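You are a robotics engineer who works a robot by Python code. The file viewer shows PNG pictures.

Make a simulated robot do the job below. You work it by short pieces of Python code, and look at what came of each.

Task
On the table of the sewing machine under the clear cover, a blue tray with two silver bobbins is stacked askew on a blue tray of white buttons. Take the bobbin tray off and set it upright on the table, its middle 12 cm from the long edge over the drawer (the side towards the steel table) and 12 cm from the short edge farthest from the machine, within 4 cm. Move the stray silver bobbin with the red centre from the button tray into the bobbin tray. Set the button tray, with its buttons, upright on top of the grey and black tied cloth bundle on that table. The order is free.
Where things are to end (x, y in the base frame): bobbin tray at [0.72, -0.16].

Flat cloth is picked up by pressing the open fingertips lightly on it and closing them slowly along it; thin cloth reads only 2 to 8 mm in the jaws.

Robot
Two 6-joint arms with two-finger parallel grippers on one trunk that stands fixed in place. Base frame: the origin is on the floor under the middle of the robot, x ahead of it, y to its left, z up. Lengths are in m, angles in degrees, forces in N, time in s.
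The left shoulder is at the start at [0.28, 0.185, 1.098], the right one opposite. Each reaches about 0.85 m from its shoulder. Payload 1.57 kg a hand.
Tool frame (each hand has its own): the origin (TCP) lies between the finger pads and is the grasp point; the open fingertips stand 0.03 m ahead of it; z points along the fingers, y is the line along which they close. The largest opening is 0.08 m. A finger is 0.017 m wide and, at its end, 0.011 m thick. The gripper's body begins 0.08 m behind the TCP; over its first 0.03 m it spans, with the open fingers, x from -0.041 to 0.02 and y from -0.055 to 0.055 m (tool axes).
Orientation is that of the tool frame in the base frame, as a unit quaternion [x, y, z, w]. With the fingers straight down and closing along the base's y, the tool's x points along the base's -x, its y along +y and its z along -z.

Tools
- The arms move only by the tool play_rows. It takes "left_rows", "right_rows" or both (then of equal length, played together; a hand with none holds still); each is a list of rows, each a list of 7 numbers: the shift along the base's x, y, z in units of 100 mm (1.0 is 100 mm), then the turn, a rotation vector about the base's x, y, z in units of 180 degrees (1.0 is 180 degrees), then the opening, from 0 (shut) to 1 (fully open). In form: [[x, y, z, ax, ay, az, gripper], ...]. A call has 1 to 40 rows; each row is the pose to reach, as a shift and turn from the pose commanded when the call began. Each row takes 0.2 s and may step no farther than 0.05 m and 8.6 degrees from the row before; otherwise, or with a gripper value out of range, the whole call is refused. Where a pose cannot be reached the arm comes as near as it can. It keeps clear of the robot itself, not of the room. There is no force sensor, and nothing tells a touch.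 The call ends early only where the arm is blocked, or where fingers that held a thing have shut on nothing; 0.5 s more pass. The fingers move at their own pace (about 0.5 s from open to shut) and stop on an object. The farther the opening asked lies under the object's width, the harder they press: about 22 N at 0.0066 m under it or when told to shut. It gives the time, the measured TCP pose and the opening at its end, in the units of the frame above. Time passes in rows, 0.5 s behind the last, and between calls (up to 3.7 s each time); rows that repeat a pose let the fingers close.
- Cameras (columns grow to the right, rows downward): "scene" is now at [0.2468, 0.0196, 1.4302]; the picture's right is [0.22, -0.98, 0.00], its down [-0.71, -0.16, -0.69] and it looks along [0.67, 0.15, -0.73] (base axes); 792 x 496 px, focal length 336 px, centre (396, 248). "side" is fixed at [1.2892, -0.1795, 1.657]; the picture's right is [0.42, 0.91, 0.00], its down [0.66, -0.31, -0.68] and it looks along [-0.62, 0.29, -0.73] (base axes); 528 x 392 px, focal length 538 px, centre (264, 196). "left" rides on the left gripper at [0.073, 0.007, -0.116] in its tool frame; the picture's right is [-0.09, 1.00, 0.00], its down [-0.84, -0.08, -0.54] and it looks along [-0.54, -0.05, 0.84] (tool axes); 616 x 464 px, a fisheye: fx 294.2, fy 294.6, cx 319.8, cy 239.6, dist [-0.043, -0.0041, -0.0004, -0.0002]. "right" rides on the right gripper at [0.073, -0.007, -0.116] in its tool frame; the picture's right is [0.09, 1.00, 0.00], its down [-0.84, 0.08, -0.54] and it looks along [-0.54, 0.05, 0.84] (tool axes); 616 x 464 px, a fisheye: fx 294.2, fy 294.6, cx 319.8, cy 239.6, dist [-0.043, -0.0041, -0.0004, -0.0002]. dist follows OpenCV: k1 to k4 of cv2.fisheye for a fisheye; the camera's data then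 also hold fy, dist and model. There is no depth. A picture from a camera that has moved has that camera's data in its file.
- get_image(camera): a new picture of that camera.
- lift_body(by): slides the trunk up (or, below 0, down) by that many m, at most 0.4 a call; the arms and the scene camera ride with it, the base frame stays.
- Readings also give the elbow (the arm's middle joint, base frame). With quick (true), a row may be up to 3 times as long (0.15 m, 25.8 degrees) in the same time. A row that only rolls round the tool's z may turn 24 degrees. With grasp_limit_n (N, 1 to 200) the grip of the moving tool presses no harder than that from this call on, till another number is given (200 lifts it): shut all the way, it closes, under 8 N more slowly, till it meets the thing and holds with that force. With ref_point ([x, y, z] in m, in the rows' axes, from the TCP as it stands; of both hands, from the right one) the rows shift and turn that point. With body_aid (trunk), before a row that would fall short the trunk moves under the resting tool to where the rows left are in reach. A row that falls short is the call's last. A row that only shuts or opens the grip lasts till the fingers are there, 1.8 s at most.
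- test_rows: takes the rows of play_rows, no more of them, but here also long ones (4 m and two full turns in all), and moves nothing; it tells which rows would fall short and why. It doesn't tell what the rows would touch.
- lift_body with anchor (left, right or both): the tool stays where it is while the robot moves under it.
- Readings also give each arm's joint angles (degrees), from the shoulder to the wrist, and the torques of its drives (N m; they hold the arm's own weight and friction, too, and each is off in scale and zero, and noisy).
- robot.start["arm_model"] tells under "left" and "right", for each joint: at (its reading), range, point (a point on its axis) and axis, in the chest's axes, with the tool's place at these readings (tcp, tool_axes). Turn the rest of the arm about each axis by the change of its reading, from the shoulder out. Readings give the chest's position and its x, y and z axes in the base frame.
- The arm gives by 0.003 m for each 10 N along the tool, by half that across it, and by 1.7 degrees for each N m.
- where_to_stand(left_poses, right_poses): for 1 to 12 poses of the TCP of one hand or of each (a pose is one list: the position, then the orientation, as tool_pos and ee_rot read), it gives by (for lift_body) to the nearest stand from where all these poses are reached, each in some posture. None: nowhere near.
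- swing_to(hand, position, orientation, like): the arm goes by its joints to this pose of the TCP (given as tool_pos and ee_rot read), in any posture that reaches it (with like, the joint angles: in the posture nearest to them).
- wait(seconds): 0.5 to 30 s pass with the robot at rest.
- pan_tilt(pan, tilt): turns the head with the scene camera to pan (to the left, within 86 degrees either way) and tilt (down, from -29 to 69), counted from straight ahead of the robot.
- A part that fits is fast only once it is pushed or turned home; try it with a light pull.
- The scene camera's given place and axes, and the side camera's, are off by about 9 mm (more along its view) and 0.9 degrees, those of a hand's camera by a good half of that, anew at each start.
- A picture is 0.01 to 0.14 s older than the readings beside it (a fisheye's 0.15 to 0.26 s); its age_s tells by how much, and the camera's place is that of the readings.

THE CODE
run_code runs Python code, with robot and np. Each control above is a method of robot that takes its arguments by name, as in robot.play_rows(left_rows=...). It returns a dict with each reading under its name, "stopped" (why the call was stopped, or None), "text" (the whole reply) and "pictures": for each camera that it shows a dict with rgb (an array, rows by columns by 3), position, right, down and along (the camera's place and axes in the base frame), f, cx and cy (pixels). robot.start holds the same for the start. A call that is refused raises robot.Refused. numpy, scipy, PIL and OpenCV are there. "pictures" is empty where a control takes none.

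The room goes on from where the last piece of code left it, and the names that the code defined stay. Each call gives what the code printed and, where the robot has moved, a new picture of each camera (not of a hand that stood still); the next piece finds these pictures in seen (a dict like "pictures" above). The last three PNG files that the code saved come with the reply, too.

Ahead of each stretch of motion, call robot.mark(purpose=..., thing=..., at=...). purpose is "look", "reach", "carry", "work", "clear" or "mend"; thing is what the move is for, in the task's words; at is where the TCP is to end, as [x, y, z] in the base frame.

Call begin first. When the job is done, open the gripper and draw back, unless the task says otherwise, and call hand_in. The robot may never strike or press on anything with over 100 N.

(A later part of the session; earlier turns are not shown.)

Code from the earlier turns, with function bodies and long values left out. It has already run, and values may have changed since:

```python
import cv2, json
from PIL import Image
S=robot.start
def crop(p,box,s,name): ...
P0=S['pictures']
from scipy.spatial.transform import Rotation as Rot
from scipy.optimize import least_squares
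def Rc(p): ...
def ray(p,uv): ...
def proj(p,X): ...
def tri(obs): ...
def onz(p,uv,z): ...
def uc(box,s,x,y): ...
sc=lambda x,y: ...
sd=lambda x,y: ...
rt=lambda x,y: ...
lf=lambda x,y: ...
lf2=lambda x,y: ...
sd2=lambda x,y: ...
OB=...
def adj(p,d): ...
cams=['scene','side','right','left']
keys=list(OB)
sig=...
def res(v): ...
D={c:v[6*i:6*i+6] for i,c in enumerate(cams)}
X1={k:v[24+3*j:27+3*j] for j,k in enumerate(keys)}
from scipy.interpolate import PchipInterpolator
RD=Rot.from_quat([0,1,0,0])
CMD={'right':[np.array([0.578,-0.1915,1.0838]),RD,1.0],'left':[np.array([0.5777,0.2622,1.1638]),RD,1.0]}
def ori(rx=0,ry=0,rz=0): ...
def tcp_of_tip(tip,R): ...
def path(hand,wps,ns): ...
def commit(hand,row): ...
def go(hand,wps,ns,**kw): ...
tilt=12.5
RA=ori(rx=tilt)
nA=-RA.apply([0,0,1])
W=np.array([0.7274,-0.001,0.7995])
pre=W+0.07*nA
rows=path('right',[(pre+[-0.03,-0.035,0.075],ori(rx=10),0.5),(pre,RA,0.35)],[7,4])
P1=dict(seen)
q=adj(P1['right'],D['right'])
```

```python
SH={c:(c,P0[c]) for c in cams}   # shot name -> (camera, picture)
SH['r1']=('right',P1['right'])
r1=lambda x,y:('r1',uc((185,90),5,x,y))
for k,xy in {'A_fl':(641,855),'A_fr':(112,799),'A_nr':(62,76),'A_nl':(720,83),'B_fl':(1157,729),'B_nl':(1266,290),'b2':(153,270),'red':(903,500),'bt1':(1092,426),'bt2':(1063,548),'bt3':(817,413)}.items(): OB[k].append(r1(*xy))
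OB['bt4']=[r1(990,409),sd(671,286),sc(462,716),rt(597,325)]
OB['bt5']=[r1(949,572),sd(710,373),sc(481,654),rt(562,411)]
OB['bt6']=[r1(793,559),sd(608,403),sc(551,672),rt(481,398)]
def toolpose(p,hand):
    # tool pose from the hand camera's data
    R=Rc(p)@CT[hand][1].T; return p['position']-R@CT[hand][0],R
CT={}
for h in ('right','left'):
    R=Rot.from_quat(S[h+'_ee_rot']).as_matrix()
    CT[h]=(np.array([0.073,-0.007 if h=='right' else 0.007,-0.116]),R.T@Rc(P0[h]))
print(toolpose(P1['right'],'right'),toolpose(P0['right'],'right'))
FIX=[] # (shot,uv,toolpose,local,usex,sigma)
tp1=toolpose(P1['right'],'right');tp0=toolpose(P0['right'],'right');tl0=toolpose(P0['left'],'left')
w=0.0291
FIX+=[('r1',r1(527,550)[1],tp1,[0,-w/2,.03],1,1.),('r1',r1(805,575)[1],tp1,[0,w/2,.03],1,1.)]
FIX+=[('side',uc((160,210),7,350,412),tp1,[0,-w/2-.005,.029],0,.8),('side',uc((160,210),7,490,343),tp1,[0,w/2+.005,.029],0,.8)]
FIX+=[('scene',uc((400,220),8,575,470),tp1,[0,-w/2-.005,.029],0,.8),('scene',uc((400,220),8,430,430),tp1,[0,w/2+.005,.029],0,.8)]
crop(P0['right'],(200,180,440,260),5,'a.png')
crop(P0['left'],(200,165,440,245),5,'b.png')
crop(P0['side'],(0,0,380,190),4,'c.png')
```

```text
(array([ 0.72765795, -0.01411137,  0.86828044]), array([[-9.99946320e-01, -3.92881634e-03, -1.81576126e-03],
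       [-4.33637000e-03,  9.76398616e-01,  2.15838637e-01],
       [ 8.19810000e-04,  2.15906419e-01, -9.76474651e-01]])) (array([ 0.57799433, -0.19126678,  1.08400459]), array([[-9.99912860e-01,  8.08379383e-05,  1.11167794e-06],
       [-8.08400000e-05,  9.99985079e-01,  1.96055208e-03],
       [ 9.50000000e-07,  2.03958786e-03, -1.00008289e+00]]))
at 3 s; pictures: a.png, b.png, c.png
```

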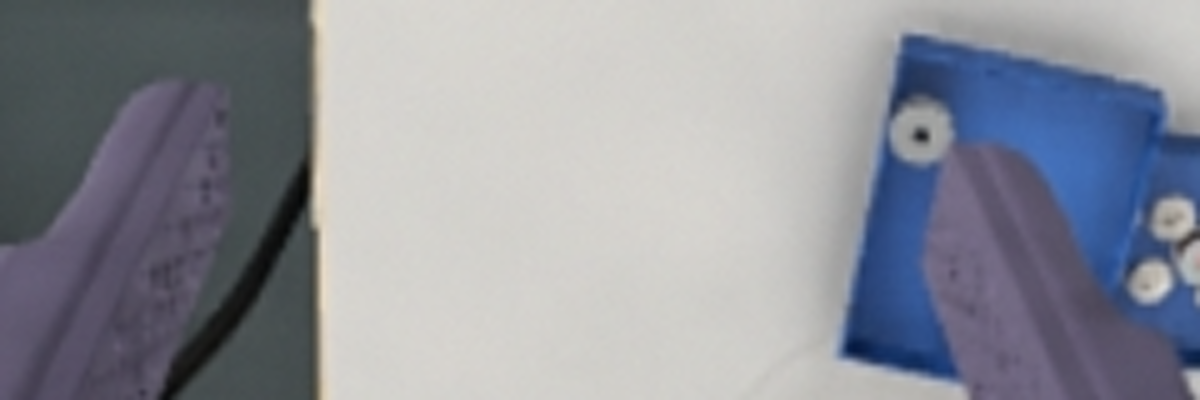

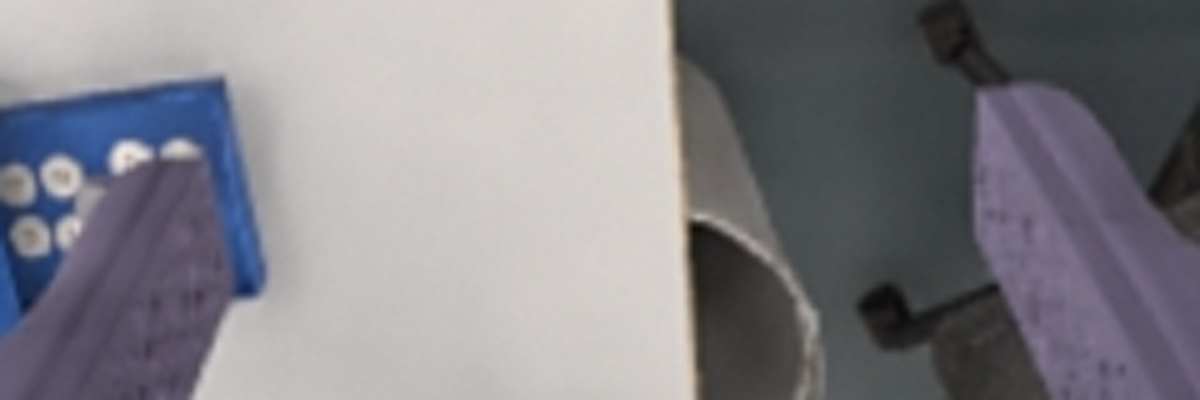

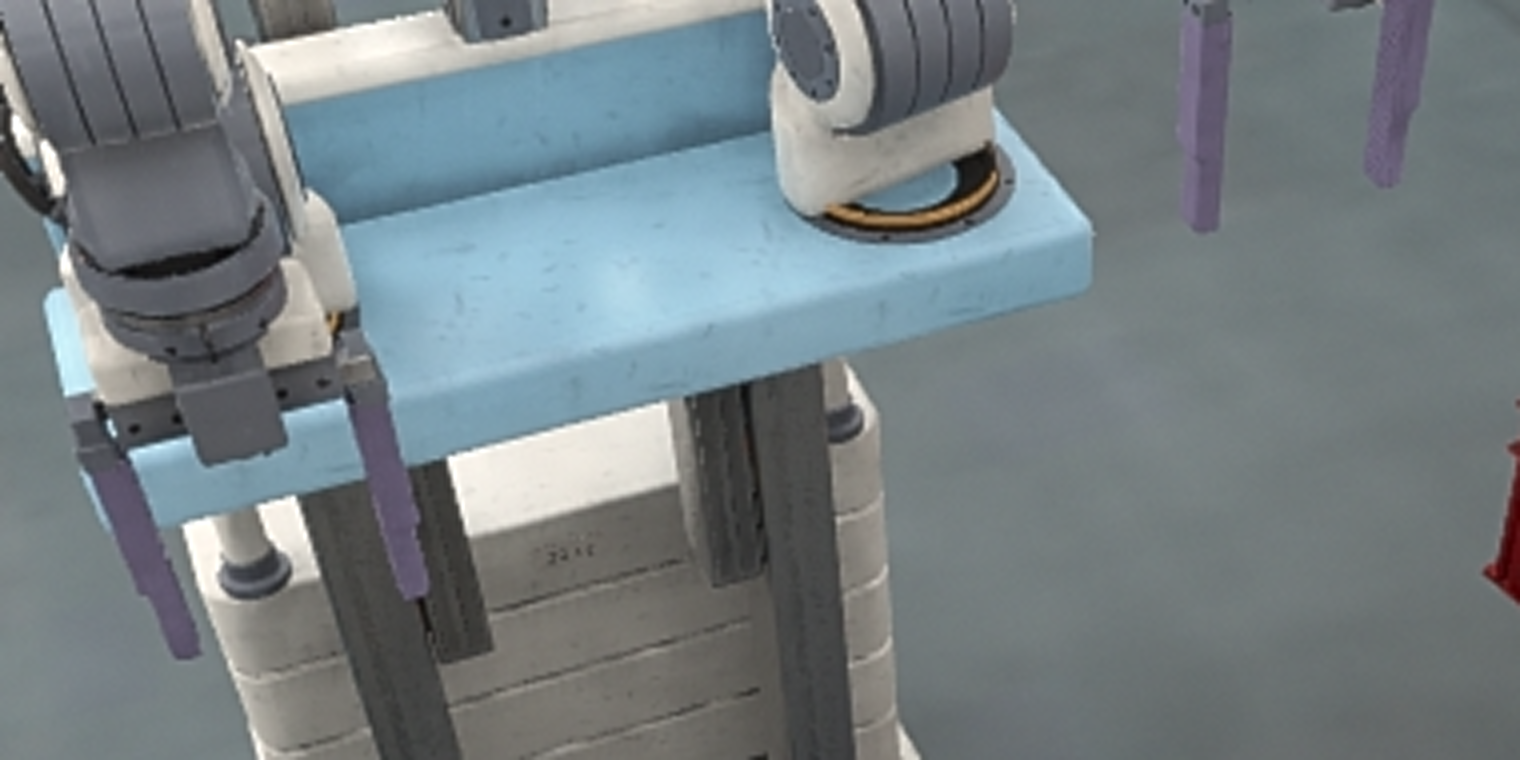

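```python
for h in ('right','left'):
    CT[h]=(CT[h][0],RD.as_matrix().T@Rc(P0[h]))
tp1=toolpose(P1['right'],'right');tp0=toolpose(P0['right'],'right');tl0=toolpose(P0['left'],'left')
FIX=[]
w=0.0291
FIX+=[('r1',r1(527,550)[1],tp1,[0,-w/2,.03],1,1.),('r1',r1(805,575)[1],tp1,[0,w/2,.03],1,1.)]
FIX+=[('side',uc((160,210),7,350,412),tp1,[0,-w/2-.005,.029],0,.8),('side',uc((160,210),7,490,343),tp1,[0,w/2+.005,.029],0,.8)]
FIX+=[('scene',uc((400,220),8,575,470),tp1,[0,-w/2-.005,.029],0,.8),('scene',uc((400,220),8,430,430),tp1,[0,w/2+.005,.029],0,.8)]
w=.08
FIX+=[('right',uc((200,180),5,228,88),tp0,[0,-w/2,.03],1,1.),('right',uc((200,180),5,950,148),tp0,[0,w/2,.03],1,1.)]
FIX+=[('left',uc((200,165),5,205,158),tl0,[0,-w/2,.03],1,1.),('left',uc((200,165),5,978,90),tl0,[0,w/2,.03],1,1.)]
FIX+=[('side',uc((0,0),4,186,650),tp0,[0,-w/2-.005,.029],0,1.),('side',uc((0,0),4,414,590),tp0,[0,w/2+.005,.029],0,1.)]
FIX+=[('side',uc((0,0),4,1203,223),tl0,[0,-w/2-.005,.029],0,1.),('side',uc((0,0),4,1383,178),tl0,[0,w/2+.005,.029],0,1.)]
def BA(verbose=True):
    global D,X1,Q,keys
    keys=list(OB);shots=list(SH)
    x0=[X1[k] if k in X1 else tri([(SH[s][1],uv) for s,uv in OB[k]])[0] for k in keys]
    n0=25+6*len(shots)
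    def cam(v):
        Q={}
        for j,s in enumerate(shots):
            c,p=SH[s];i=cams.index(c);Q[s]=adj(adj(p,v[6*i:6*i+6]),v[25+6*j:31+6*j])
        return Q
    def res(v):
        r=[];Q=cam(v)
        for i,c in enumerate(cams): r+=list(v[6*i:6*i+6]/sig[c])
        r.append((v[24]-0.005)/0.002)
        for j,s in enumerate(shots): r+=list(v[25+6*j:31+6*j]/([.0007]*3+[np.radians(.12)]*3))
        for j,k in enumerate(keys):
            X=v[n0+3*j:n0+3+3*j]
            for s,uv in OB[k]: r+=list((proj(Q[s],X)[0]-uv)/(0.5 if k[0] not in 'TC' else 1))
        for s,uv,tp,loc,ux,sg in FIX:
            X=tp[0]+tp[1]@(np.array(loc)+[ux*v[24],0,0])
            c,p=SH[s];i=cams.index(c)
            r+=list((proj(adj(p,v[6*i:6*i+6]) if ux else Q[s],X)[0]-uv)/sg)
        return np.array(r)
    sol=least_squares(res,np.r_[np.zeros(n0),np.concatenate(x0)],x_scale=0.01,loss='soft_l1',f_scale=2);v=sol.x
    D={c:v[6*i:6*i+6] for i,c in enumerate(cams)};Q=cam(v)
    X1={k:v[n0+3*j:n0+3+3*j] for j,k in enumerate(keys)}
    sd_=np.sqrt(np.diag(np.linalg.inv(sol.jac.T@sol.jac)))
    if verbose:
        for c in cams: print(c,D[c][:3].round(4),np.degrees(D[c][3:]).round(2))
        print('tipx',v[24],'fix res',sol.fun[-2*len(FIX):].round(1))
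        for j,k in enumerate(keys): print(k,X1[k].round(4),(sd_[n0+3*j:n0+3+3*j]*1000).round(1),[np.round(proj(Q[s],X1[k])[0]-uv,1).tolist() for s,uv in OB[k]])
BA()
```

```text
scene [-0.0011  0.0034  0.0068] [-0.52 -0.74  0.29]
side [-0.0012 -0.0006 -0.0016] [-0.51  0.13 -0.51]
right [ 0.0012 -0.0032 -0.0026] [-0.05  0.32  0.26]
left [0.0006 0.0018 0.0106] [-0.44  0.04 -0.17]
tipx 0.007345783296814166 fix res [ 1.3  0.6 -1.8 -0.3  0.7 -1.4 -0.5 -1.1 -1.8 -1.2 -0.3 -1.6  1.1  0.1
 -1.9 -0.8  0.9 -0.5 -0.9  0.5 -0.1  0.  -1.3 -0.4 -0.1 -0.1 -0.1 -0.2]
A_fl [0.7889 0.0028 0.8016] [1.2 0.8 1.5] [[0.3, -0.3], [0.6, -0.2], [-0.2, -0.1]]
A_fr [ 0.7883 -0.0822  0.7806] [1.2 0.8 1.6] [[-0.4, -0.1], [-0.8, 0.2], [0.3, -0.1], [0.1, -0.1], [0.0, 0.1]]
A_nr [ 0.672  -0.0824  0.7783] [1.1 0.7 1.6] [[-0.0, 0.4], [0.6, 0.2], [-0.1, 0.5], [-0.2, 0.3], [-0.1, -0.3]]
A_nl [0.671  0.0037 0.7985] [1.1 0.7 1.6] [[1.1, 0.1], [0.2, 0.6], [0.7, 0.1], [-0.3, -0.6], [0.1, 0.0]]
B_fl [0.7842 0.1088 0.7792] [1.2 0.9 1.6] [[-0.2, -0.4], [0.1, -0.3], [-0.3, -0.3], [0.0, 0.6], [-0.1, -0.2]]
B_nl [0.6965 0.1084 0.7785] [1.2 0.9 1.6] [[-0.1, 0.3], [-0.0, 0.1], [0.4, 0.3], [-0.3, -0.9], [-0.1, 0.3]]
b1 [ 0.7617 -0.0302  0.7883] [1.2 0.9 1.7] [[0.2, 0.2], [0.1, -0.1], [0.1, 0.1]]
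b2 [ 0.7013 -0.0699  0.7774] [1.1 0.7 1.6] [[-0.4, -0.2], [0.3, -0.1], [0.0, 0.0], [0.3, -0.0], [-0.4, -0.1]]
red [0.74   0.0488 0.7746] [1.2 0.9 1.7] [[0.2, 0.1], [-0.1, 0.1], [-0.1, -0.1], [0.2, 0.1]]
bt1 [0.7275 0.0859 0.7677] [1.2 1.  1.7] [[0.2, -0.1], [0.0, 0.2], [-0.2, 0.1], [0.2, -0.1]]
bt2 [0.7515 0.0852 0.7681] [1.2 1.  1.7] [[0.3, 0.1], [0.0, 0.1], [-0.1, -0.0], [0.2, -0.0]]
bt3 [0.7272 0.0337 0.7686] [1.1 0.8 1.6] [[0.3, -0.1], [-0.1, 0.0], [-0.0, 0.1], [0.2, 0.1], [0.1, -0.1]]
C_fl [0.9984 0.2779 0.8342] [2.  2.  2.7] [[0.4, -0.0], [0.8, 0.1], [-0.4, 0.1]]
C_fr [1.0388 0.0596 0.8329] [9.2 2.9 7.6] [[-0.1, 0.2], [-0.0, 0.2]]
C_nr [0.932  0.0425 0.8326] [1.8 1.6 2.4] [[-1.1, 0.0], [-0.3, 0.2], [-0.4, 0.2]]
C_nl [0.8932 0.2593 0.8319] [1.8 1.7 2.4] [[-0.1, -0.0], [0.2, 0.6], [-0.3, 0.2], [0.2, -0.6]]
T_nl [0.6131 0.2783 0.7571] [1.8 1.8 2.9] [[-1.5, 0.4], [-0.9, 0.1], [-0.4, 0.7], [-0.1, 0.3]]
T_nr [ 0.6117 -0.2668  0.7618] [1.7 1.5 2.7] [[-2.0, 0.6], [-0.5, -0.2], [-0.5, 0.3], [-0.6, 0.4]]
bt4 [0.7255 0.065  0.768 ] [1.2 0.9 1.7] [[0.1, -0.0], [0.0, 0.1], [0.2, 0.0], [-0.1, 0.0]]
bt5 [0.7566 0.0629 0.7683] [1.2 0.9 1.7] [[0.0, 0.2], [-0.1, -0.0], [-0.0, 0.3], [0.0, -0.1]]
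bt6 [0.7541 0.0333 0.7682] [1.2 0.8 1.7] [[-0.0, 0.2], [0.1, -0.0], [0.2, 0.2], [0.2, -0.3]]
at 3 s; pictures: none, as the robot has not moved
```

```python
RA=ori(rx=13.4,rz=0.1);nA=-RA.apply([0,0,1])
W=np.array([0.730,0.0015,0.800])
gA=W+(0.03-0.0115)*nA
robot.mark(purpose='reach',thing='bobbin tray',at=gA.tolist())
r=go('right',[(gA,RA,0.22),(gA,RA,0.0)],[5,3])
```

```text
rows 8 max step mm 15.3 deg 0.3
t: 5.1
left_tool_pos: [0.5773, 0.2632, 1.164]
left_ee_rot: [0.0, 1.0, 0.0, 0.0]
left_width: 0.08
left_joint angles: [14.4, -3.3, 0.0, 107.9, 0.0, 75.4, -14.4]
left_joint torques: [0.25, -6.06, 0.25, -4.14, -0.01, 0.0, -0.09]
left_elbow: [0.2973, 0.1902, 1.4265]
right_tool_pos: [0.7309, -0.0035, 0.8181]
right_ee_rot: [-0.002, 0.993, 0.116, 0.0]
right_width: 0.0012
right_joint angles: [-16.1, 53.2, 0.0, 95.1, 26.0, 30.6, -6.5]
right_joint torques: [0.18, -15.51, -0.4, -3.73, 0.19, -0.02, -0.06]
right_elbow: [0.5522, -0.1054, 1.2649]
right joints allow a turn about the tool's z of: [180.0, -160.0]
trunk travel left (down, up): [-0.693, 0.297]
chest position: [0.2801, 0.0007, 1.097]
chest axes: [[1.0, 0.0, -0.0001], [0.0, 1.0, 0.0], [0.0001, 0.0, 1.0]]
head pan, tilt: [12.7, 46.5]
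stopped None cmd [ 0.73   -0.0028  0.818 ] [-9.000e-04  9.932e-01  1.167e-01 -1.000e-04]
at 5 s; pictures: scene, right, side
```

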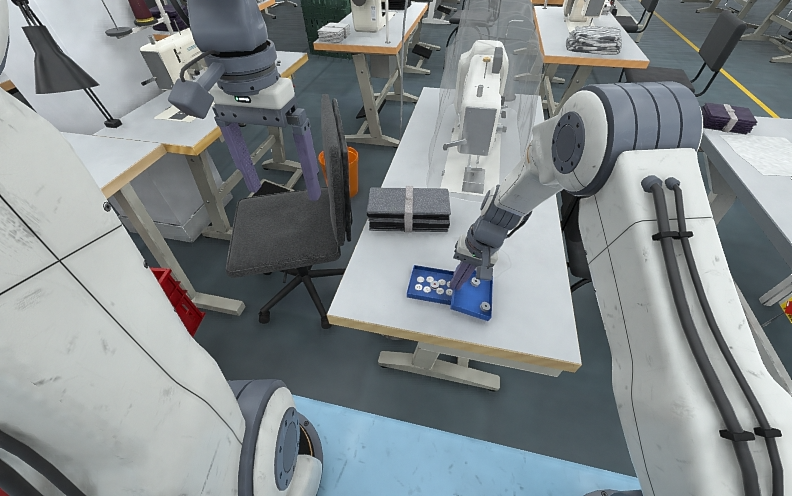

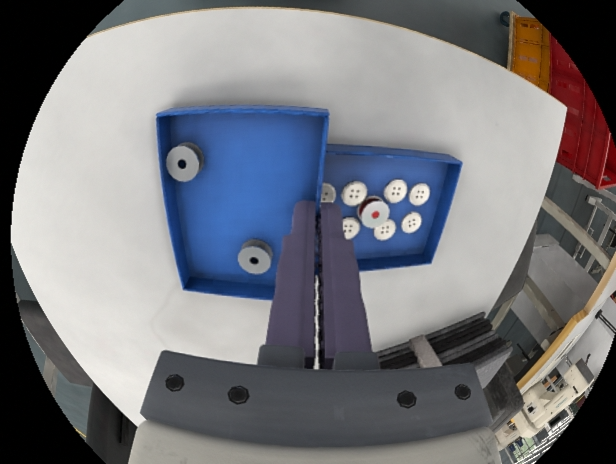

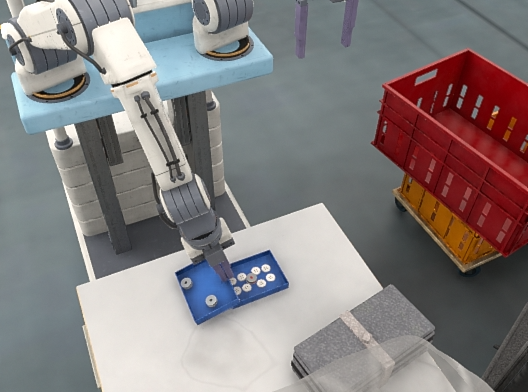

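```python
P2=dict(seen)
fin=np.array([0.72,-0.117,0.7975])
robot.mark(purpose='carry',thing='bobbin tray',at=fin.tolist())
r=go('right',[([0.730,-0.006,0.842],ori(rx=3),0),([0.724,-0.075,0.836],RD,0),(fin+[0,0,0.012],RD,0)],[4,4,4])
P3=r['pictures'];print(P3.keys())
```

```text
rows 12 max step mm 22.6 deg 3.5
t: 8.1
left_tool_pos: [0.5773, 0.2631, 1.164]
left_ee_rot: [0.0, 1.0, 0.0, 0.0]
left_width: 0.08
left_joint angles: [14.4, -3.3, 0.0, 107.9, 0.0, 75.4, -14.4]
left_joint torques: [0.27, -5.98, 0.34, -4.08, -0.03, 0.01, -0.09]
left_elbow: [0.2973, 0.1902, 1.4265]
right_tool_pos: [0.7198, -0.1176, 0.8083]
right_ee_rot: [-0.001, 1.0, -0.001, 0.001]
right_width: 0.0011
right_joint angles: [-8.7, 51.3, 0.0, 100.9, 0.0, 27.7, 8.5]
right_joint torques: [-0.07, -14.8, -0.22, -3.19, -0.13, -0.02, 0.02]
right_elbow: [0.5553, -0.1425, 1.2763]
right joints allow a turn about the tool's z of: [160.0, -180.0]
trunk travel left (down, up): [-0.693, 0.297]
chest position: [0.2801, 0.0007, 1.097]
chest axes: [[1.0, 0.0, -0.0001], [0.0, 1.0, 0.0], [0.0001, 0.0, 1.0]]
head pan, tilt: [12.7, 46.5]
stopped None cmd [ 0.72   -0.117   0.8095] [0. 1. 0. 0.]
dict_keys([])
at 8 s; pictures: scene, right, side
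```

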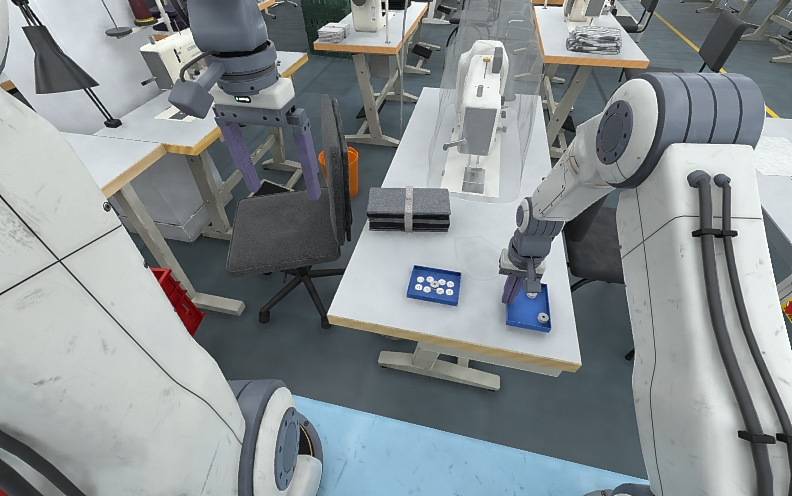

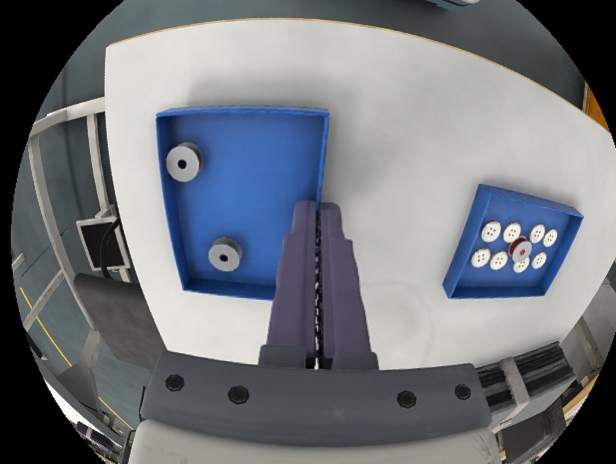

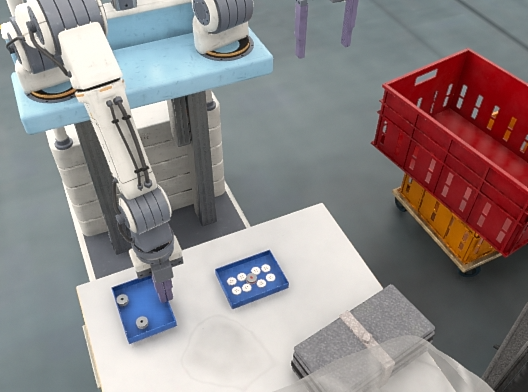

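```python
P3=dict(seen)
crop(P3['right'],(145,95,345,310),5,'a.png')
crop(P3['side'],(100,255,190,355),9,'b.png')
im1=cv2.resize(P2['right']['rgb'][135:285,315:470],None,fx=5,fy=5,interpolation=cv2.INTER_CUBIC)
im2=cv2.resize(P3['right']['rgb'][165:315,435:590],None,fx=5,fy=5,interpolation=cv2.INTER_CUBIC)
Image.fromarray(np.hstack([im1,im2])).save('c.png')
```

```text
at 8 s; pictures: a.png, b.png, c.png
```

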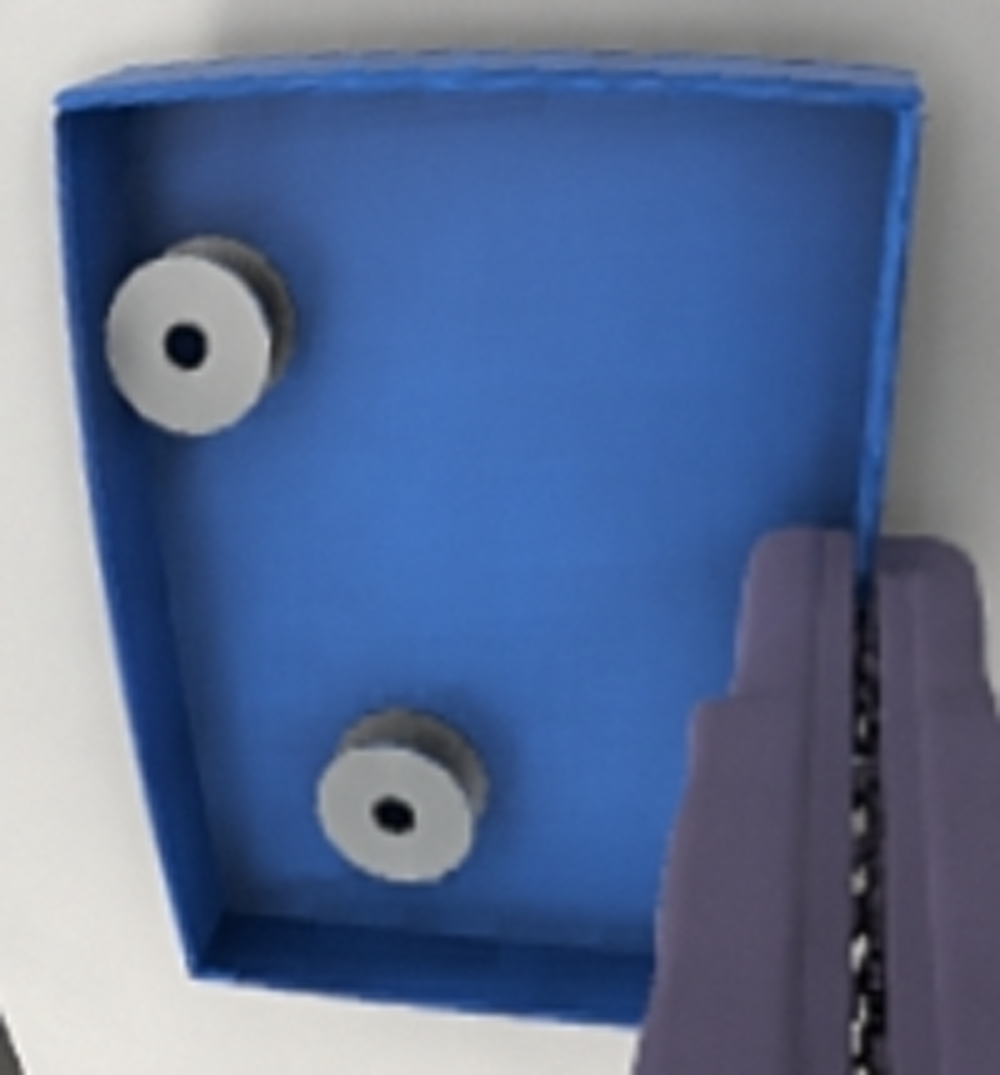

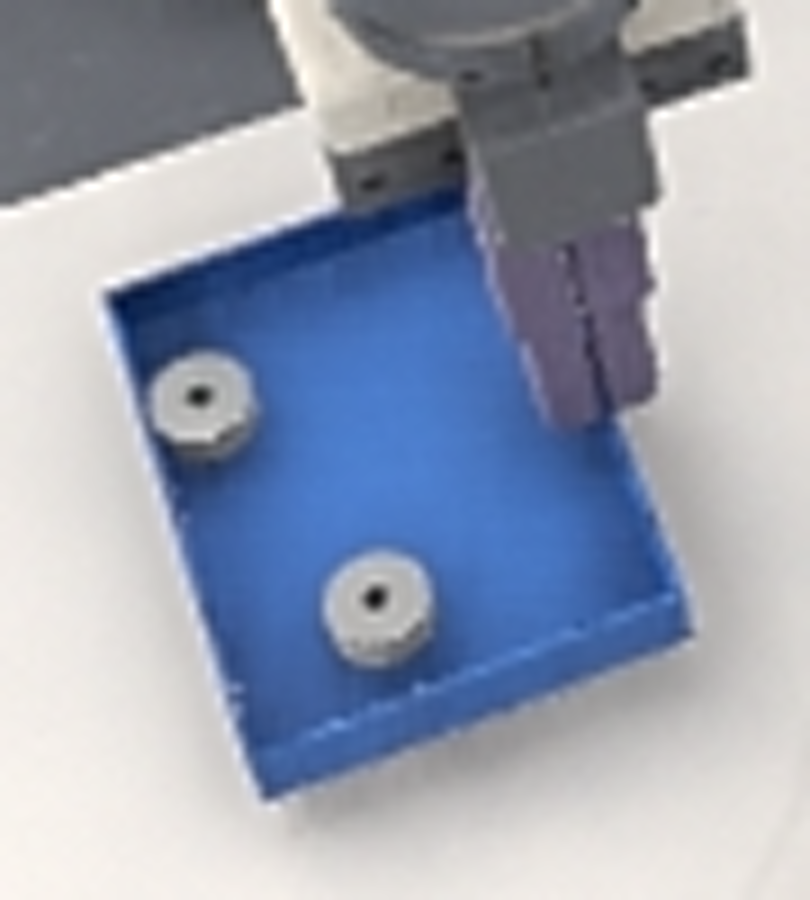

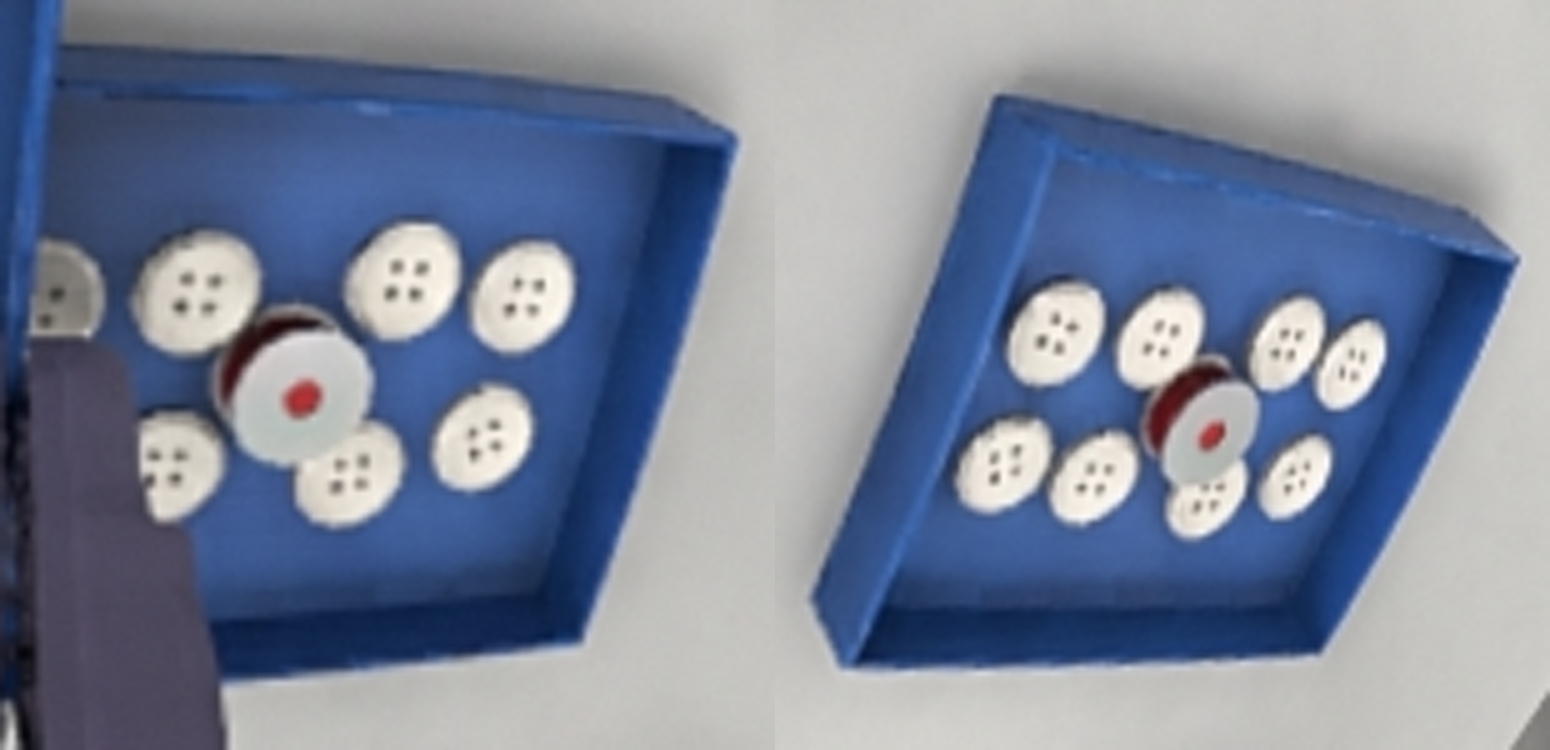

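```python
SH['r2']=('right',P2['right']);SH['r3']=('right',P3['right'])
r2=lambda x,y:('r2',uc((315,135),5,x,y))
r3=lambda x,y:('r3',uc((435,165),5,x-775,y))
r3a=lambda x,y:('r3',uc((145,95),5,x,y))
s3=lambda x,y:('side',uc((100,255),9,x,y))
for k,xy in {'B_fl':(583,643),'B_nl':(738,135),'red':(302,398),'bt1':(525,297),'bt2':(484,440),'bt3':(198,293),'bt4':(406,280),'bt5':(350,474),'bt6':(164,467)}.items(): OB[k].append(r2(*xy))
for k,xy in {'B_fl':(1322,656),'B_nl':(1519,258),'red':(1212,434),'bt1':(1354,367),'bt2':(1298,478),'bt3':(1162,340),'bt4':(1291,346),'bt6':(1096,479)}.items(): OB[k].append(r3(*xy))
OB['B_nl_bot']=[r2(670,96),r3(1464,205),r1(1212,258)]
OB['H_nr']=[r3a(53,100),s3(101,290)]
OB['H_fr']=[r3a(190,980),s3(249,764)]
OB['H_b1']=[r3a(394,815),s3(376,597)]
OB['H_b2']=[r3a(186,345),s3(198,396)]
tp3=toolpose(P3['right'],'right');print(tp3)
FIX+=[('r3',r3a(868,532)[1],tp3,[0,0,.03],1,.7),('side',s3(603,405)[1],tp3,[0,0,.029],0,.8)]
BA()
zr=(X1['B_fl'][2]+X1['B_nl'][2])/2
print('B_nr',onz(Q['r3'],r3(1052,138)[1],zr),'B_fr',onz(Q['r3'],r3(843,668)[1],zr))
for z in (0.759,0.761,0.763): print(z,onz(Q['r3'],r3(997,95)[1],z),onz(Q['r3'],r3(811,603)[1],z))
print('H_nl',onz(Q['r3'],r3a(922,93)[1],0.790), 'H_fl',onz(Q['side'],s3(685,592)[1],0.790))
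for xy in [(229,410),(372,380),(315,330),(285,466)]: print(np.linalg.norm(onz(Q['r2'],r2(*xy)[1],X1['red'][2])-X1['red']))
for xy in [(347,290),(461,270),(420,222),(395,339)]: print(np.linalg.norm(onz(Q['r2'],r2(*xy)[1],X1['bt4'][2])-X1['bt4']))
```

```text
(array([ 0.72065239, -0.11597137,  0.8098335 ]), array([[-9.99914580e-01, -4.73996000e-03,  3.37761000e-03],
       [-4.80952000e-03,  9.99919580e-01, -1.05091000e-03],
       [-3.34878000e-03, -9.58300000e-04, -1.00003663e+00]]))
scene [-0.0013  0.0029  0.0057] [-0.61 -0.75  0.33]
side [-0.0012  0.0014  0.0005] [-0.37  0.11 -0.51]
right [ 0.0011 -0.0026 -0.0037] [0.12 0.3  0.34]
left [0.0006 0.0018 0.0104] [-0.35  0.02 -0.13]
tipx 0.007589361392726308 fix res [ 1.7  0.2 -1.7 -0.8  0.8 -0.8 -0.4 -0.6 -1.7 -1.8 -0.2 -2.1  1.7 -0.2
 -2.  -1.3  1.  -0.4 -1.   0.5 -0.4  0.1 -1.5 -0.3  0.2 -0.1  0.2 -0.2
 -0.4  1.  -0.1 -2.1]
A_fl [0.7877 0.0029 0.8014] [1.1 0.7 1.5] [[0.3, -0.3], [0.5, -0.2], [-0.1, -0.1]]
A_fr [ 0.7869 -0.0822  0.7804] [1.1 0.7 1.5] [[-0.4, -0.1], [-1.1, 0.2], [0.3, -0.1], [0.0, -0.1], [0.1, 0.1]]
A_nr [ 0.6705 -0.0824  0.7782] [1.1 0.6 1.6] [[0.0, 0.4], [0.4, 0.2], [-0.2, 0.5], [-0.3, 0.3], [0.1, -0.2]]
A_nl [0.6697 0.0039 0.7985] [1.1 0.6 1.5] [[1.0, 0.1], [0.2, 0.5], [0.7, 0.1], [-0.3, -0.6], [0.1, 0.1]]
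B_fl [0.7829 0.1088 0.7794] [1.1 0.8 1.4] [[-0.2, -0.5], [0.1, -0.3], [-0.3, -0.2], [0.0, 0.7], [-0.1, -0.0], [-0.0, 0.0], [0.1, -0.4]]
B_nl [0.6948 0.1087 0.7789] [1.1 0.8 1.4] [[-0.1, 0.3], [-0.1, -0.1], [0.5, 0.2], [-0.3, -1.1], [0.0, 0.0], [-0.1, 0.4], [-0.1, -0.1]]
b1 [ 0.7604 -0.03    0.7882] [1.2 0.8 1.6] [[0.2, 0.2], [-0.0, -0.1], [0.2, 0.2]]
b2 [ 0.6999 -0.0699  0.7772] [1.1 0.6 1.6] [[-0.3, -0.2], [0.1, -0.1], [0.0, 0.1], [0.3, -0.0], [-0.3, -0.1]]
red [0.7388 0.0491 0.774 ] [1.1 0.7 1.5] [[0.1, 0.2], [-0.0, 0.3], [-0.1, -0.2], [0.0, -0.1], [0.0, -0.1], [0.1, 0.3]]
bt1 [0.7261 0.086  0.7678] [1.1 0.9 1.5] [[0.2, -0.1], [-0.0, 0.1], [-0.2, 0.1], [0.1, -0.1], [0.1, 0.1], [-0.0, -0.1]]
bt2 [0.7502 0.0854 0.7678] [1.1 0.9 1.5] [[0.2, 0.1], [0.1, 0.2], [-0.1, -0.1], [0.0, -0.1], [0.1, -0.0], [0.0, 0.1]]
bt3 [0.7259 0.0339 0.7683] [1.1 0.7 1.5] [[0.3, -0.0], [-0.1, 0.1], [-0.1, 0.1], [0.3, 0.1], [-0.0, -0.1], [-0.0, -0.0], [0.2, -0.0]]
C_fl [0.9969 0.2777 0.834 ] [1.9 2.  2.7] [[0.5, 0.0], [0.8, 0.1], [-0.3, 0.0]]
C_fr [1.0372 0.0596 0.8326] [9.1 2.9 7.6] [[-0.1, 0.3], [-0.0, 0.2]]
C_nr [0.9307 0.0426 0.8322] [1.7 1.6 2.4] [[-1.1, 0.0], [-0.3, 0.3], [-0.4, 0.2]]
C_nl [0.8919 0.2591 0.8318] [1.8 1.6 2.3] [[-0.0, 0.0], [0.2, 0.6], [-0.3, 0.2], [0.2, -0.6]]
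T_nl [0.6118 0.2784 0.7575] [1.8 1.7 2.8] [[-1.4, 0.4], [-0.8, 0.0], [-0.5, 0.7], [-0.1, 0.2]]
T_nr [ 0.6102 -0.2667  0.7615] [1.6 1.4 2.7] [[-2.1, 0.6], [-0.8, -0.1], [-0.3, 0.4], [-0.6, 0.3]]
bt4 [0.7239 0.065  0.7681] [1.1 0.8 1.5] [[0.1, -0.2], [-0.1, -0.1], [0.2, 0.0], [-0.1, -0.0], [0.2, 0.2], [-0.3, -0.1]]
bt5 [0.7553 0.063  0.7679] [1.1 0.8 1.6] [[-0.1, 0.0], [-0.1, 0.0], [-0.1, 0.4], [0.0, -0.1], [0.1, 0.1]]
bt6 [0.7528 0.0334 0.7677] [1.1 0.7 1.5] [[-0.2, 0.1], [0.0, 0.1], [0.2, 0.3], [0.2, -0.3], [0.1, 0.1], [0.1, 0.0]]
B_nl_bot [0.6942 0.1084 0.7617] [1.2 1.7 2.2] [[-0.4, -0.5], [0.0, 0.4], [0.4, 0.2]]
H_nr [ 0.6625 -0.2045  0.7921] [1.2 1.  1.8] [[-0.1, -0.0], [0.3, 0.1]]
H_fr [ 0.7807 -0.2046  0.7919] [1.3 0.8 1.5] [[-0.0, -0.0], [0.0, 0.0]]
H_b1 [ 0.7523 -0.172   0.7867] [1.2 0.7 1.6] [[-0.0, -0.0], [0.1, -0.0]]
H_b2 [ 0.6919 -0.1926  0.7864] [1.2 0.8 1.7] [[-0.1, -0.0], [0.3, 0.1]]
B_nr [ 0.69377578 -0.01015567  0.7791359 ] B_fr [ 0.78322071 -0.00954748  0.7791359 ]
0.759 [ 0.69597121 -0.00687162  0.759     ] [ 0.78731099 -0.00671966  0.759     ]
0.761 [ 0.69534302 -0.00824781  0.761     ] [ 0.78559983 -0.00809766  0.761     ]
0.763 [ 0.69471483 -0.00962401  0.763     ] [ 0.78388867 -0.00947565  0.763     ]
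H_nl [ 0.66204657 -0.11616724  0.79      ] H_fl [ 0.77850129 -0.11571322  0.79      ]
0.010615390766984726
0.010527385397143912
0.010140891191076154
0.01074550559238519
0.009309655642532387
0.008643023943453617
0.008868495975136108
0.009001662217404019
at 8 s; pictures: none, as the robot has not moved
```

```python
fin=np.array([0.7195,-0.117,0.7967])
robot.mark(purpose='carry',thing='bobbin tray',at=fin.tolist())
r=go('right',[(fin,RD,0)],[3])
red=X1['red'].copy()
robot.mark(purpose='clear',thing='bobbin tray',at=(fin+[0,0,0.03]).tolist())
r=go('right',[(fin,RD,0.25)],[1])
robot.mark(purpose='reach',thing='stray silver bobbin with the red centre',at=[red[0],red[1],0.799])
r=go('right',[(fin+[0,0.001,0.026],RD,0.3),([0.728,-0.04,0.845],RD,0.42),([red[0],red[1]-0.0005,0.822],RD,0.42)],[3,3,5])
```

```text
rows 3 max step mm 6.2 deg 0.0
t: 9.1
left_tool_pos: [0.5772, 0.2632, 1.1641]
left_ee_rot: [0.0, 1.0, 0.0, 0.0]
left_width: 0.08
left_joint angles: [14.4, -3.3, 0.0, 107.9, 0.0, 75.4, -14.4]
left_joint torques: [0.24, -6.01, 0.24, -3.97, -0.02, -0.04, -0.09]
left_elbow: [0.2973, 0.1902, 1.4265]
right_tool_pos: [0.7201, -0.1168, 0.7971]
right_ee_rot: [-0.001, 1.0, -0.001, 0.001]
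right_width: 0.0011
right_joint angles: [-8.7, 52.9, 0.0, 100.8, 0.0, 26.2, 8.5]
right_joint torques: [-0.16, -13.55, -0.13, -2.63, -0.03, 0.13, 0.0]
right_elbow: [0.5604, -0.1416, 1.27]
right joints allow a turn about the tool's z of: [160.0, -180.0]
trunk travel left (down, up): [-0.693, 0.297]
chest position: [0.28, 0.0007, 1.0971]
chest axes: [[1.0, 0.0, 0.0], [0.0, 1.0, 0.0], [0.0, 0.0, 1.0]]
head pan, tilt: [12.7, 46.5]
stopped None cmd [ 0.7195 -0.117   0.7967] [ 0.  1.  0. -0.]
rows 1 max step mm 0.0 deg 0.0
t: 9.7
left_tool_pos: [0.5772, 0.2632, 1.164]
left_ee_rot: [0.0, 1.0, 0.0, 0.0]
left_width: 0.08
left_joint angles: [14.4, -3.3, 0.0, 107.9, 0.0, 75.4, -14.4]
left_joint torques: [0.33, -5.99, 0.26, -4.23, -0.03, 0.0, -0.09]
left_elbow: [0.2973, 0.1902, 1.4265]
right_tool_pos: [0.719, -0.1168, 0.7962]
right_ee_rot: [-0.001, 1.0, -0.001, 0.0]
right_width: 0.02
right_joint angles: [-8.7, 53.1, 0.0, 100.7, 0.0, 26.2, 8.5]
right_joint torques: [-0.02, -15.12, -0.32, -2.62, -0.06, -0.11, 0.02]
right_elbow: [0.5602, -0.1424, 1.266]
right joints allow a turn about the tool's z of: [160.0, -180.0]
trunk travel left (down, up): [-0.693, 0.297]
chest position: [0.2801, 0.0007, 1.097]
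chest axes: [[1.0, 0.0, -0.0001], [0.0, 1.0, 0.0], [0.0001, 0.0, 1.0]]
head pan, tilt: [12.7, 46.5]
stopped None cmd [ 0.7195 -0.117   0.7967] [0. 1. 0. 0.]
rows 11 max step mm 33.2 deg 0.0
t: 12.3
left_tool_pos: [0.5772, 0.2632, 1.164]
left_ee_rot: [0.0, 1.0, 0.0, 0.0]
left_width: 0.08
left_joint angles: [14.4, -3.3, 0.0, 107.9, 0.0, 75.4, -14.4]
left_joint torques: [0.29, -5.75, 0.25, -4.24, -0.01, 0.01, -0.09]
left_elbow: [0.2973, 0.1902, 1.4265]
right_tool_pos: [0.737, 0.05, 0.8217]
right_ee_rot: [-0.001, 1.0, -0.001, 0.001]
right_width: 0.032
right_joint angles: [-27.2, 57.5, 0.0, 81.7, -0.2, 40.8, 27.2]
right_joint torques: [-0.33, -16.01, -0.13, -4.03, 0.08, -0.12, 0.01]
right_elbow: [0.5418, -0.0487, 1.2429]
right joints allow a turn about the tool's z of: [140.0, -200.0]
trunk travel left (down, up): [-0.693, 0.297]
chest position: [0.2801, 0.0008, 1.097]
chest axes: [[1.0, 0.0, -0.0001], [0.0, 1.0, -0.0001], [0.0001, 0.0001, 1.0]]
head pan, tilt: [12.7, 46.5]
stopped None cmd [0.7388 0.0486 0.822 ] [0. 1. 0. 0.]
at 12 s; pictures: scene, right, side
```

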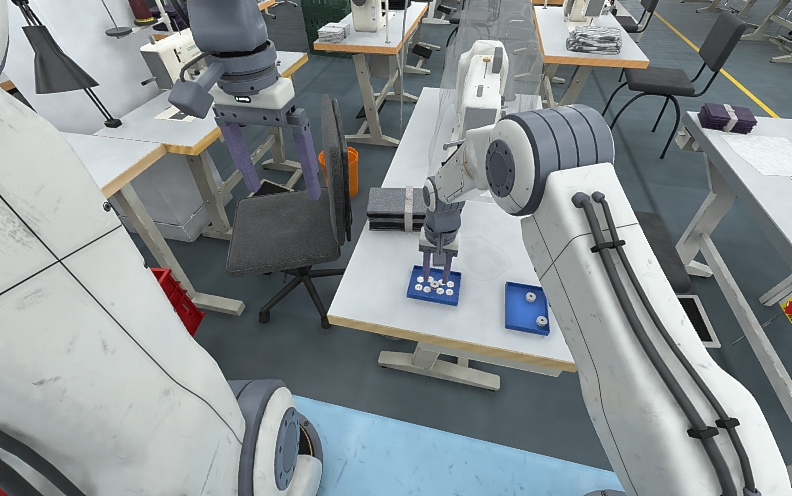

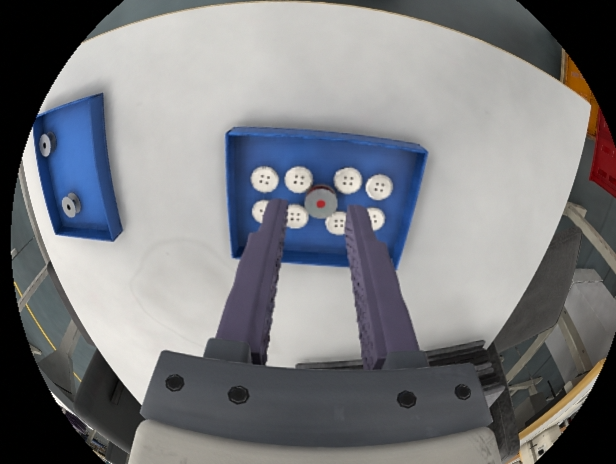

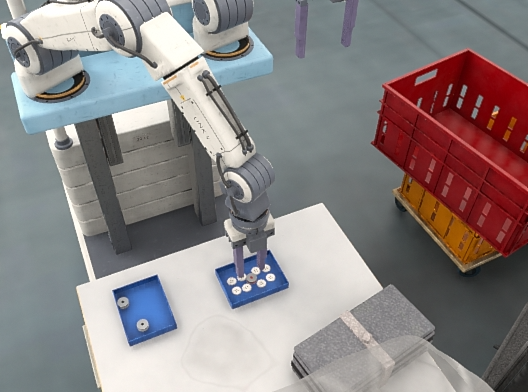

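```python
P4=dict(seen)
q=adj(P4['right'],D['right']);tp4=toolpose(P4['right'],'right');print(tp4)
for k in ['B_fl','B_nl','red','bt1','bt3','bt4','bt5','bt6']: print(k,((proj(q,X1[k])[0]-[215,115]+.5)*6-.5).round(0))
crop(P4['right'],(215,115,440,280),6,'a.png')
crop(P4['side'],(205,235,300,315),10,'b.png')
```

```text
(array([0.73779743, 0.05077571, 0.82189301]), array([[-9.99905340e-01, -3.33480000e-03,  2.82489000e-03],
       [-3.32023000e-03,  9.99983480e-01, -5.73690000e-04],
       [-2.80643000e-03, -5.06020000e-04, -1.00007174e+00]]))
B_fl [1067.  923.]
B_nl [1247.  200.]
red [596. 521.]
bt1 [955. 420.]
bt3 [461. 375.]
bt4 [763. 381.]
bt5 [710. 641.]
bt6 [445. 600.]
at 12 s; pictures: a.png, b.png
```

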